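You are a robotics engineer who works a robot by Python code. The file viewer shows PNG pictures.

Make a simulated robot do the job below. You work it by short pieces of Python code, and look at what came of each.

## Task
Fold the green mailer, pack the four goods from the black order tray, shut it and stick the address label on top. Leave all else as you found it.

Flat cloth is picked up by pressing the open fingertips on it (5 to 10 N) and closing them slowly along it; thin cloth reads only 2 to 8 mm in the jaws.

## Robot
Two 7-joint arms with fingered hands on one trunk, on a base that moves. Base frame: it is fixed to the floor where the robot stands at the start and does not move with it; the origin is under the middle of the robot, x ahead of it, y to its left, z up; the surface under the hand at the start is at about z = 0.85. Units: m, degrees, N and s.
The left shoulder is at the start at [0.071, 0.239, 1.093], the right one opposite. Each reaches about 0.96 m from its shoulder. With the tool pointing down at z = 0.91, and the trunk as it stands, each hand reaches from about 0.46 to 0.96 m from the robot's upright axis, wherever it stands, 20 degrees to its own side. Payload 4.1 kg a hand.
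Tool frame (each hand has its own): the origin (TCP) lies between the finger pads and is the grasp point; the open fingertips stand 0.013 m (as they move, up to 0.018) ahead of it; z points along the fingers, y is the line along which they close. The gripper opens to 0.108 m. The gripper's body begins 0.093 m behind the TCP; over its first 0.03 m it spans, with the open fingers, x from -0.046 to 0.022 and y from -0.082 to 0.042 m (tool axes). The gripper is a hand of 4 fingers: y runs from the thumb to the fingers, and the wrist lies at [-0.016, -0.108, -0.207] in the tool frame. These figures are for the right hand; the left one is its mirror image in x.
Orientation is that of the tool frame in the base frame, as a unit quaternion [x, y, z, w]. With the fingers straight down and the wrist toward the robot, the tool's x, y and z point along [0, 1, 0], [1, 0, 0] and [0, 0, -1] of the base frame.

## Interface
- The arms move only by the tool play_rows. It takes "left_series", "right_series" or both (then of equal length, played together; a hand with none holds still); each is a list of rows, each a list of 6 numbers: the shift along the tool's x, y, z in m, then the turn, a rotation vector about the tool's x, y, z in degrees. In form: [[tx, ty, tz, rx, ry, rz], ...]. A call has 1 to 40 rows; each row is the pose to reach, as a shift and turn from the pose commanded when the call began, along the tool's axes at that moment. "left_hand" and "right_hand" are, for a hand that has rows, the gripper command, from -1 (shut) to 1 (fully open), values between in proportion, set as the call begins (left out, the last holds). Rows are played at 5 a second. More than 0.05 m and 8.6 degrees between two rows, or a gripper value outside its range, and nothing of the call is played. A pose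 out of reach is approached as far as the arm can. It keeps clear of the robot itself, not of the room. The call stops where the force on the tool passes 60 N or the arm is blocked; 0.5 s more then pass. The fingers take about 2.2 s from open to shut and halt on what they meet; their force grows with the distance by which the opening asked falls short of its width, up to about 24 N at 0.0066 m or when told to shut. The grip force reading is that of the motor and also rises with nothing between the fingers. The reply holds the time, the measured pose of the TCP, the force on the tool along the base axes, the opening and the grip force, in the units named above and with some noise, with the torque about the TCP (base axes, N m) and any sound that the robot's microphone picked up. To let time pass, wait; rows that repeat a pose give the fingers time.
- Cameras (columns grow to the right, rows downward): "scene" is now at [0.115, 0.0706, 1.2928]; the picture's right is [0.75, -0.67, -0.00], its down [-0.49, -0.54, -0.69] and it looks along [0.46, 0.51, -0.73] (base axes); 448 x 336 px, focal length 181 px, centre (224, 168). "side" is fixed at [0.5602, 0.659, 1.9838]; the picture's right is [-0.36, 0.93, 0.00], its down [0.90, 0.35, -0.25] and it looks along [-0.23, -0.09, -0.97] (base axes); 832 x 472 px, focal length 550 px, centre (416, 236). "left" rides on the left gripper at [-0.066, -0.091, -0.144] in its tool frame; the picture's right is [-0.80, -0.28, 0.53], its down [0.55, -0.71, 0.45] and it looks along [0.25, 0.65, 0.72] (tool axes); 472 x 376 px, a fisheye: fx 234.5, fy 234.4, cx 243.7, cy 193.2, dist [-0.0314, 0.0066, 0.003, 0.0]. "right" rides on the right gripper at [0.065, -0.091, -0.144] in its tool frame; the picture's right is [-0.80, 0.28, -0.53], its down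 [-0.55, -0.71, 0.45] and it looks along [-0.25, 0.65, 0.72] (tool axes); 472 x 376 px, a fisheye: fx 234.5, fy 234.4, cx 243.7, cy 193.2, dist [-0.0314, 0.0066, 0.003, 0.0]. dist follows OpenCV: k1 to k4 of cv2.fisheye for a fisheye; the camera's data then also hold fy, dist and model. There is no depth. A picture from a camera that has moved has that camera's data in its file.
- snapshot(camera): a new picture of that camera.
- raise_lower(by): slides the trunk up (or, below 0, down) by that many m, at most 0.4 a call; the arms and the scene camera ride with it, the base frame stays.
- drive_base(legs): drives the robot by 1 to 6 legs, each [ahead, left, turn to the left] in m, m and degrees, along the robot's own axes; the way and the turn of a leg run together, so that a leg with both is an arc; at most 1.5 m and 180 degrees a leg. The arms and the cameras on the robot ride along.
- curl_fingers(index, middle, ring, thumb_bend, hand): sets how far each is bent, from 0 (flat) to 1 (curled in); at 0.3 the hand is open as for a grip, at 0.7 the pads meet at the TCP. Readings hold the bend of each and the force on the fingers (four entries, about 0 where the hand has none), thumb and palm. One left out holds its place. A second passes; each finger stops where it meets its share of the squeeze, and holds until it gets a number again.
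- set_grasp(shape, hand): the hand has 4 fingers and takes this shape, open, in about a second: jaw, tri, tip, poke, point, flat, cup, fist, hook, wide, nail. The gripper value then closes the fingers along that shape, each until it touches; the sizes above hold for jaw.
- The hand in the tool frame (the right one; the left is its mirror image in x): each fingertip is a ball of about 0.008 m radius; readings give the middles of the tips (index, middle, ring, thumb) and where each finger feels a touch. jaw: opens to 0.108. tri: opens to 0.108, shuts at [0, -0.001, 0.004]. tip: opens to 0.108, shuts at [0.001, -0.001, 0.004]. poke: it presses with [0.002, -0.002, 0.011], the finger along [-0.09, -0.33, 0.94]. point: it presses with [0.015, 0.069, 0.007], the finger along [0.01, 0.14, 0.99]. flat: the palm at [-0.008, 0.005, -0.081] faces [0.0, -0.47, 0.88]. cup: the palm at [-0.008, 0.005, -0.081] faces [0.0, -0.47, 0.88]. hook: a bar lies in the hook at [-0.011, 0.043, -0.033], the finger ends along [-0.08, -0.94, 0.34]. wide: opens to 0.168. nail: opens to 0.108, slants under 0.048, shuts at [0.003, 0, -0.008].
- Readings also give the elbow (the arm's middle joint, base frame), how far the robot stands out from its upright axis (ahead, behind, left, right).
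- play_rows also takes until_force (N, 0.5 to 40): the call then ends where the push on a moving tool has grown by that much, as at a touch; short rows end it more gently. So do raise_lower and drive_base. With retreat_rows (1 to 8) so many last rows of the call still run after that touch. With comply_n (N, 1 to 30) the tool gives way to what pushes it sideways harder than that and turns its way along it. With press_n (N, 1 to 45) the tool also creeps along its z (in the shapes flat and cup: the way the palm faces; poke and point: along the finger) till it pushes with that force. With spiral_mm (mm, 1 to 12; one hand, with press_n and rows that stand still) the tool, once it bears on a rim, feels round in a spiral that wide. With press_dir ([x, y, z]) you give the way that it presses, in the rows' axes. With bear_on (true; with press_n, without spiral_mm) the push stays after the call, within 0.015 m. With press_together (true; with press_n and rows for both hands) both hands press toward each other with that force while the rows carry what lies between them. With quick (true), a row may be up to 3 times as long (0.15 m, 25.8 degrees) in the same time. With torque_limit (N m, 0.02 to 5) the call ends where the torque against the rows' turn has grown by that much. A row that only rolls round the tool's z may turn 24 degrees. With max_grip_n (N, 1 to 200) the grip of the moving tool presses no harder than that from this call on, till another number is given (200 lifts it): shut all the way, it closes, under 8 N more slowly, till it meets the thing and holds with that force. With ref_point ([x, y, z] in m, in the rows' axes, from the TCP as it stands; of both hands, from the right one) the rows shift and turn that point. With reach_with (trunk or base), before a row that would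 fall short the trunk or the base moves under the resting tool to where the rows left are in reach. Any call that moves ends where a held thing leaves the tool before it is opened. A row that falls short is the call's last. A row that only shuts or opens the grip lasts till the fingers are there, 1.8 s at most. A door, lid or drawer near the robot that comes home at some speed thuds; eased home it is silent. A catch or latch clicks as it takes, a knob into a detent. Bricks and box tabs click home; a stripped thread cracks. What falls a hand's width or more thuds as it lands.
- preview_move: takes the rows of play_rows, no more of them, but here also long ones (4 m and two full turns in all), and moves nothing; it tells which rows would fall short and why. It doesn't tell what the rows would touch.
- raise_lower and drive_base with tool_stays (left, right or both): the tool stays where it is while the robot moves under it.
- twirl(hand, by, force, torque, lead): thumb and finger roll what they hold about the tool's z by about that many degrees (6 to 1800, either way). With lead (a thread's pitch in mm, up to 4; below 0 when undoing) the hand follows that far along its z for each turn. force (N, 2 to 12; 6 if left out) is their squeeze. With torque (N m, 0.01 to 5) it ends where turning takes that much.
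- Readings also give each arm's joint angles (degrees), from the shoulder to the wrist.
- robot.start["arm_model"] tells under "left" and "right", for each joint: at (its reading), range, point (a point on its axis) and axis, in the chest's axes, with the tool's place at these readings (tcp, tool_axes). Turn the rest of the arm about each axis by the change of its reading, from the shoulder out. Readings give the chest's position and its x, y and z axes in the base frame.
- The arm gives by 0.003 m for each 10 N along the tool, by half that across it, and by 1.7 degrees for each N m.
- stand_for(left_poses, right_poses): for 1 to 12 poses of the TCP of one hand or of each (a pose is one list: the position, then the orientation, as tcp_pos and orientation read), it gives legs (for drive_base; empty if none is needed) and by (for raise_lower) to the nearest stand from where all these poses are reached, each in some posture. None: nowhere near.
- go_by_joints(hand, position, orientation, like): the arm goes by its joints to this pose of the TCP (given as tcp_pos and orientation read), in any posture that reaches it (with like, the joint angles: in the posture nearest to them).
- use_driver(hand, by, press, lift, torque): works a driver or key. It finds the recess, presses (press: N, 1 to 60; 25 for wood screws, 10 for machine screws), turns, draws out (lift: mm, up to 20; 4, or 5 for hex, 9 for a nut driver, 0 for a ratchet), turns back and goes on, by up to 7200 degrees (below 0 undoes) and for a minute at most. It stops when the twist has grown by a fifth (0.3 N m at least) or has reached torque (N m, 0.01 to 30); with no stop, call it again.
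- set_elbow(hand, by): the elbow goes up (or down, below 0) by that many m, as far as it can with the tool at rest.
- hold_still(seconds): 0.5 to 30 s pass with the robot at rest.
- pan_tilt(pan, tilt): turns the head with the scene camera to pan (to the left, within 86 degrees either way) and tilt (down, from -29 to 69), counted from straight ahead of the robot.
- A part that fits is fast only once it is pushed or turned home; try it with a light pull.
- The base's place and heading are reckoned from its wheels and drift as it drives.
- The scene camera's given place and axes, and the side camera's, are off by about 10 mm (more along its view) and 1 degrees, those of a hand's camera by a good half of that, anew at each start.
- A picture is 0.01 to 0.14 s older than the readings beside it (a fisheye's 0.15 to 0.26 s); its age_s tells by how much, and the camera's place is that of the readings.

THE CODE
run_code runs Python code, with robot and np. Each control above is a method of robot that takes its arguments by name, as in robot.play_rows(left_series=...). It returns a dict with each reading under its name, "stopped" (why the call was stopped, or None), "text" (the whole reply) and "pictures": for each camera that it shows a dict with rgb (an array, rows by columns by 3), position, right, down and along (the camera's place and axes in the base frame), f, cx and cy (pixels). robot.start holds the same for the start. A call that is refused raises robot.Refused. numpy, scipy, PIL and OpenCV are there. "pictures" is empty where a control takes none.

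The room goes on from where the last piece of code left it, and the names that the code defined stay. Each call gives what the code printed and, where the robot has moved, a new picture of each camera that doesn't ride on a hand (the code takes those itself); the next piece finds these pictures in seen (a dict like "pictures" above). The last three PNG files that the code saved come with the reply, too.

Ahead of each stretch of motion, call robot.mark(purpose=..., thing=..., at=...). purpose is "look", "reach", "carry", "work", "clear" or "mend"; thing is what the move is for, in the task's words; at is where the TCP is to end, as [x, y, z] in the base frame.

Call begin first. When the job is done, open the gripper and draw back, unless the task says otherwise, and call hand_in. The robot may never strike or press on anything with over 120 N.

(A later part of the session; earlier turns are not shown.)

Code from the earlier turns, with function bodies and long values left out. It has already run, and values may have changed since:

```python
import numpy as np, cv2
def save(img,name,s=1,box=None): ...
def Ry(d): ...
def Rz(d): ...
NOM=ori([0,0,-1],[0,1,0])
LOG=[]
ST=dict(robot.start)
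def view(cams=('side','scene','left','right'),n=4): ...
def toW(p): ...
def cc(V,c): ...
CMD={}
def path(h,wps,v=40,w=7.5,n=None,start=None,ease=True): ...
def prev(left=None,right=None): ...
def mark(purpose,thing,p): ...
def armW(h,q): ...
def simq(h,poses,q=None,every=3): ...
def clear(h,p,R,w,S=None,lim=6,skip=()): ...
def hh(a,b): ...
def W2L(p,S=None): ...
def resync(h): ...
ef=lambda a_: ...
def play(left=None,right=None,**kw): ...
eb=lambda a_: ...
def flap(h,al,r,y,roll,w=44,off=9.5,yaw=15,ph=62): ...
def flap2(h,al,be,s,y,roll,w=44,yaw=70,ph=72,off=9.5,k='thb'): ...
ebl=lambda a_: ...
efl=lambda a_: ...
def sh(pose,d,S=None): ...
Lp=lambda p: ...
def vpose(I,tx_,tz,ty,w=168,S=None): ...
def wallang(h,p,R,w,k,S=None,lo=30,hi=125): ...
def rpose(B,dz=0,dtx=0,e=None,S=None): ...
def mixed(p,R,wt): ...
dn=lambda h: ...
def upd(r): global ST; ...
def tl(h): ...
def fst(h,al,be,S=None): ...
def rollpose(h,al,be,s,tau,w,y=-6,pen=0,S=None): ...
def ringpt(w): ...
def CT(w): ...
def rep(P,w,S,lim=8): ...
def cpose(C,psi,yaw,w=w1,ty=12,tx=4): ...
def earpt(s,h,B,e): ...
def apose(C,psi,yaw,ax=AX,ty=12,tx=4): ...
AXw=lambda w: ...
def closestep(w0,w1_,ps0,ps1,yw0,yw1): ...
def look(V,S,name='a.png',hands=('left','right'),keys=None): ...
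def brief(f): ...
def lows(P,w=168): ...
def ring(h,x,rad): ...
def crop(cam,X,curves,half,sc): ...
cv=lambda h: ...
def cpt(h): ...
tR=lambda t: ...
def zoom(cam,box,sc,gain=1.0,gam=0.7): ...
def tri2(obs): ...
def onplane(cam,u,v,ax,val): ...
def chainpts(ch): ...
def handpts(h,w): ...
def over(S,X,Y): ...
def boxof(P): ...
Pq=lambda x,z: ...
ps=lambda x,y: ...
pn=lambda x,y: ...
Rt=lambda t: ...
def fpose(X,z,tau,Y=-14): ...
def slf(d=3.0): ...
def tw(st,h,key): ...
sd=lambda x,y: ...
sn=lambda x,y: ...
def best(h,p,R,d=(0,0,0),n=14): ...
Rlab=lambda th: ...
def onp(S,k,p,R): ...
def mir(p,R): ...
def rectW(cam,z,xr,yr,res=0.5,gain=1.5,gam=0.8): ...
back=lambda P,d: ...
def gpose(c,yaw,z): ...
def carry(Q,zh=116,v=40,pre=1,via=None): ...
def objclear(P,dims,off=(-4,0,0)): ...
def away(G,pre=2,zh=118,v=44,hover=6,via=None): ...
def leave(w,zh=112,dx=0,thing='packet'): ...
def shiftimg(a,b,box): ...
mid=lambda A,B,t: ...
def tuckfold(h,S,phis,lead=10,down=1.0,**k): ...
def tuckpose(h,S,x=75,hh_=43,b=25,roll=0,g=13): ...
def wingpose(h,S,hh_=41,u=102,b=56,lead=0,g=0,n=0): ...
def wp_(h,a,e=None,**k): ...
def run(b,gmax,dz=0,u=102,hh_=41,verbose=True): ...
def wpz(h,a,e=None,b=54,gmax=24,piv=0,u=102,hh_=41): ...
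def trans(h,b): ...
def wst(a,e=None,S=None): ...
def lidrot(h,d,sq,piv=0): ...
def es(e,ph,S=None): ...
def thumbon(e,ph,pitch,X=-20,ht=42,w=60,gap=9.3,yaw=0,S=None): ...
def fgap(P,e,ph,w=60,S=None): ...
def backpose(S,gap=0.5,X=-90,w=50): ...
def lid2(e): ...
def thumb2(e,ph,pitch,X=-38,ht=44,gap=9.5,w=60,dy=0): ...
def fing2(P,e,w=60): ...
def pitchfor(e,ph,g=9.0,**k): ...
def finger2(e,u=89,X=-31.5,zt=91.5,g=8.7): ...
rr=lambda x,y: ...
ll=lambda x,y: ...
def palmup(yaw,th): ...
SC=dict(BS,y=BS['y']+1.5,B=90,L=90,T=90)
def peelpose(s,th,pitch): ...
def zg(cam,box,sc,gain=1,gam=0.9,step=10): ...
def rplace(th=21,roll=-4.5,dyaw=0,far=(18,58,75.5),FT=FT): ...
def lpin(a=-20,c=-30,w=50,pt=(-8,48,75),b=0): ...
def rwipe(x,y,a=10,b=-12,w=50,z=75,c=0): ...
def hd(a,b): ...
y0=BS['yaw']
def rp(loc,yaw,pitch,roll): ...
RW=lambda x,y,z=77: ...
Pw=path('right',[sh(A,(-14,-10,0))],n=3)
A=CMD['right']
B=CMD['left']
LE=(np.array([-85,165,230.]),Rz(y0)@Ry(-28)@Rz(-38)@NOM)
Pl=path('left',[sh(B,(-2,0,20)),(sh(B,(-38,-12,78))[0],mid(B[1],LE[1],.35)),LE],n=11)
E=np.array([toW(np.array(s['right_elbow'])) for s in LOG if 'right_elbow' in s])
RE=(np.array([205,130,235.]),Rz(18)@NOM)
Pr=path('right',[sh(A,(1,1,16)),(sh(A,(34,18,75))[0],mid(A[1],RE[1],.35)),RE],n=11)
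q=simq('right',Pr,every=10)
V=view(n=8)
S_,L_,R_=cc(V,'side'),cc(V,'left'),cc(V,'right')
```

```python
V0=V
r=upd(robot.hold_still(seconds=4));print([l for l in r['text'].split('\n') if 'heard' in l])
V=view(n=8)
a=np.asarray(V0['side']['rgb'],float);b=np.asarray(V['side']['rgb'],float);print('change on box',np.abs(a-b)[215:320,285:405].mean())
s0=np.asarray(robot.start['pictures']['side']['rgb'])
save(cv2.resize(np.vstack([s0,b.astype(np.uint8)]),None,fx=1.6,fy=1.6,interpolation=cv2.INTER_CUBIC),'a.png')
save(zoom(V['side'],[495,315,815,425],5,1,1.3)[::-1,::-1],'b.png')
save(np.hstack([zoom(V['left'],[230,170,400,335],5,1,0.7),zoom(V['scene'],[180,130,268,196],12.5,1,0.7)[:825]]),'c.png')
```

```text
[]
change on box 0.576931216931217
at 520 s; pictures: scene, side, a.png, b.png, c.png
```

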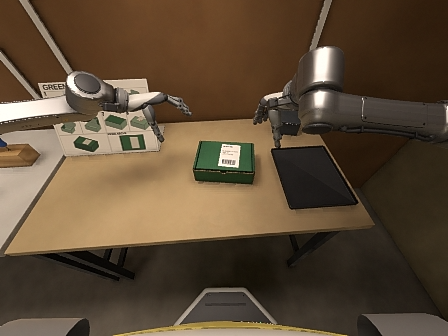

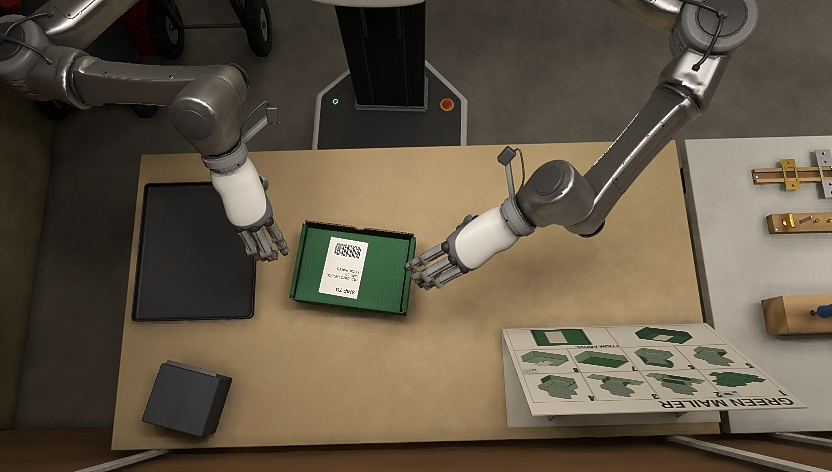

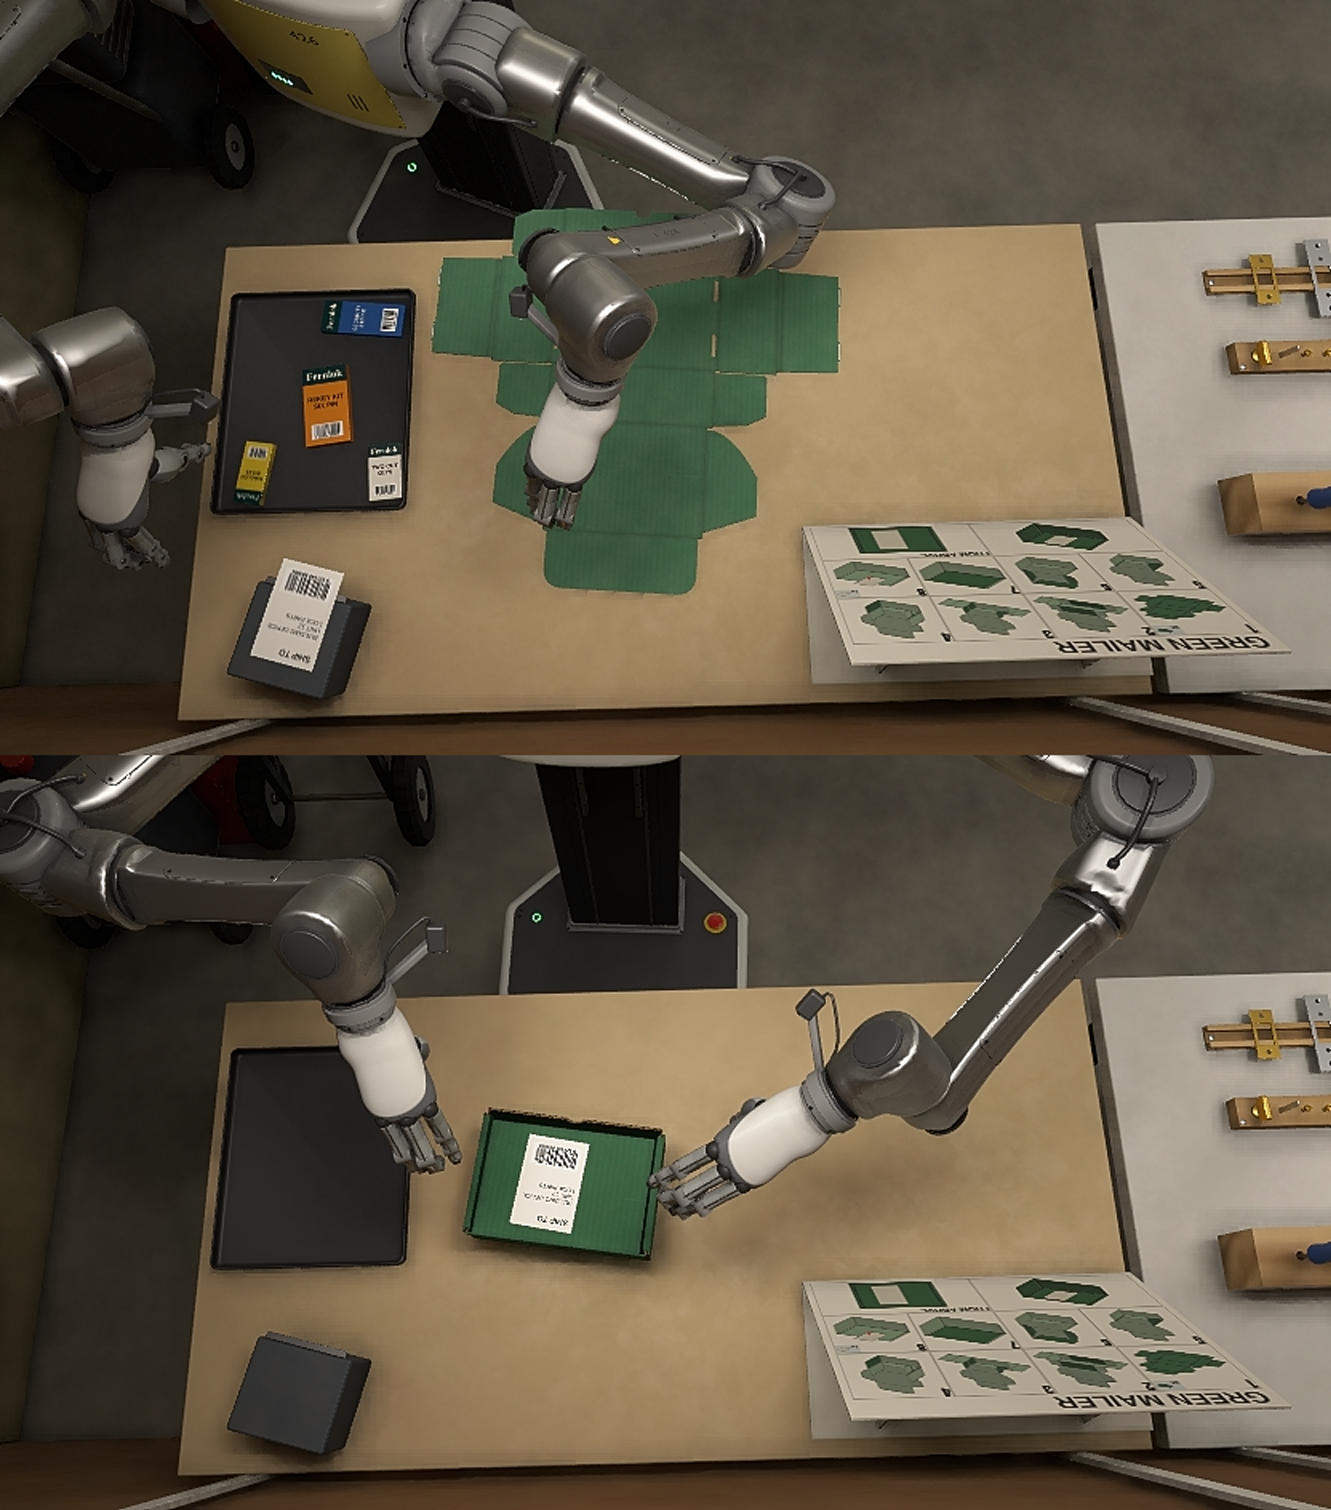

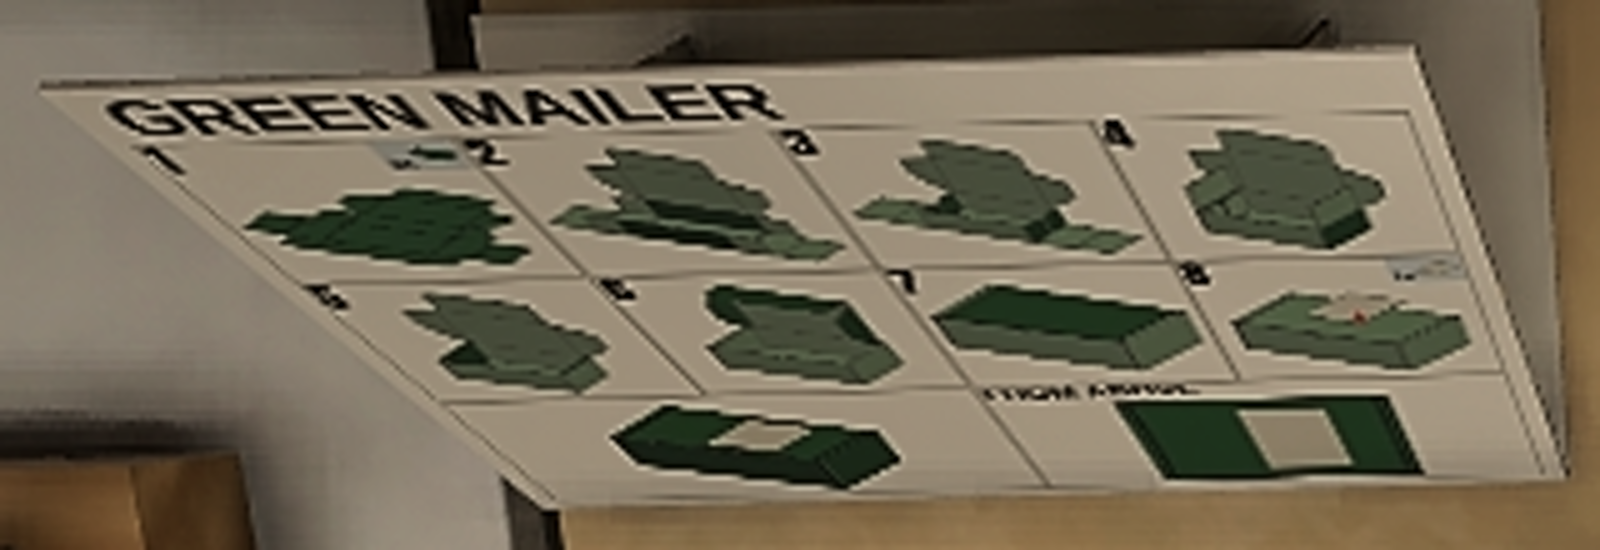

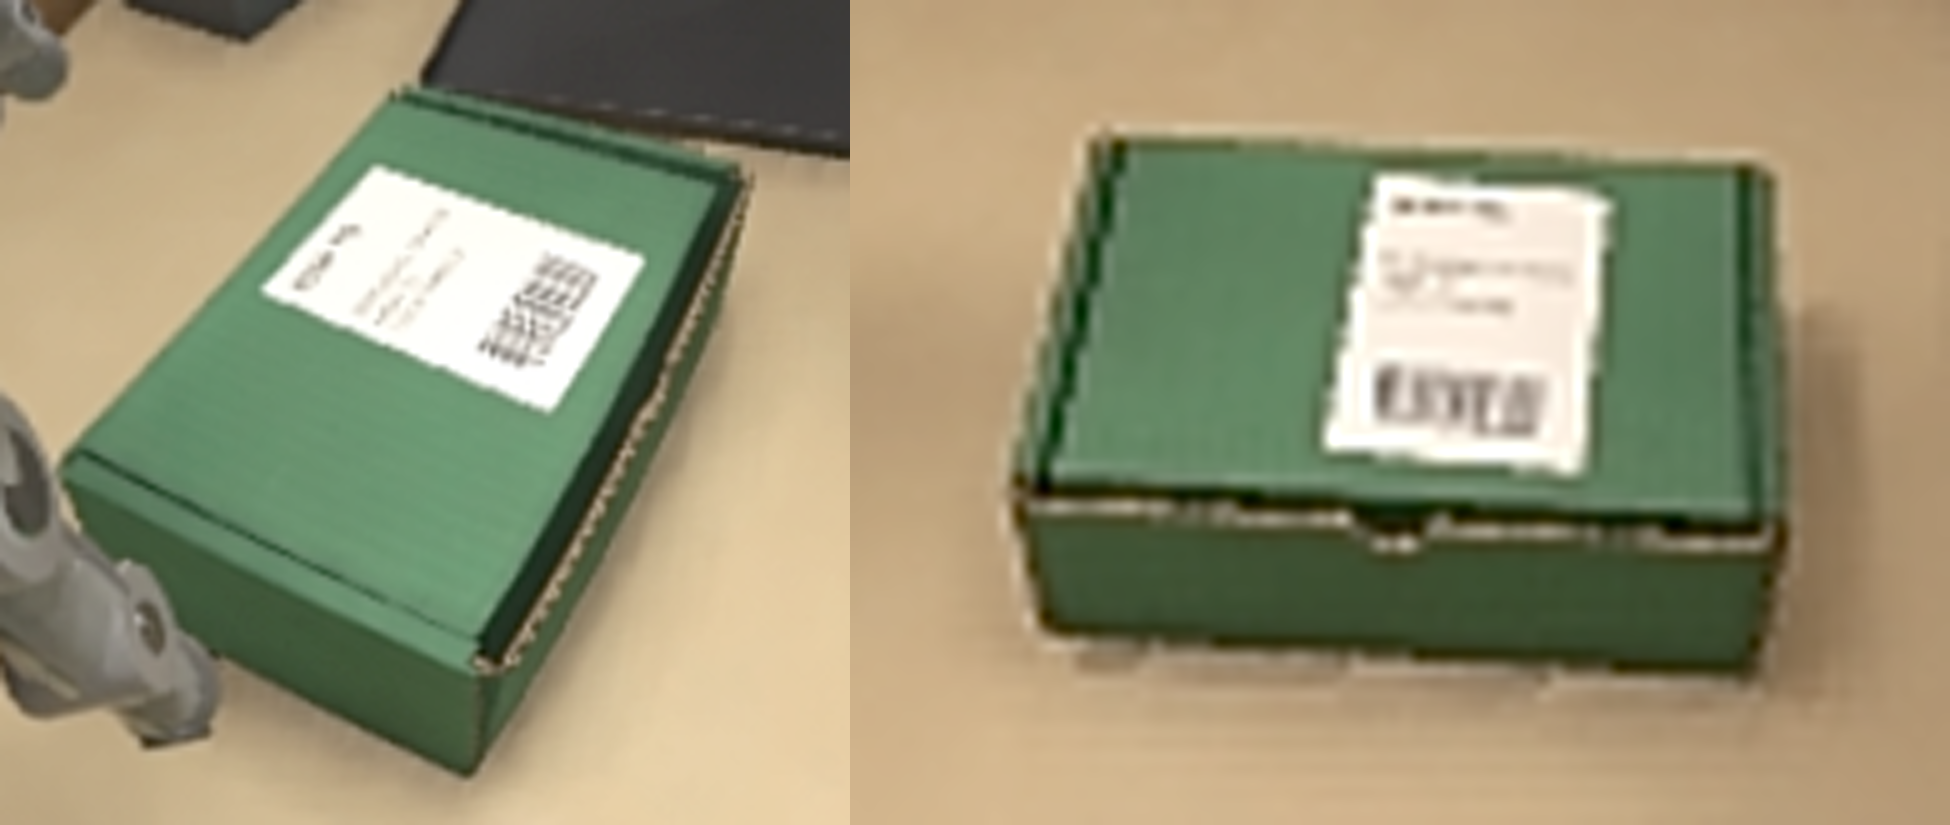

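Request:
hand_in()

```text
Handed in.
```

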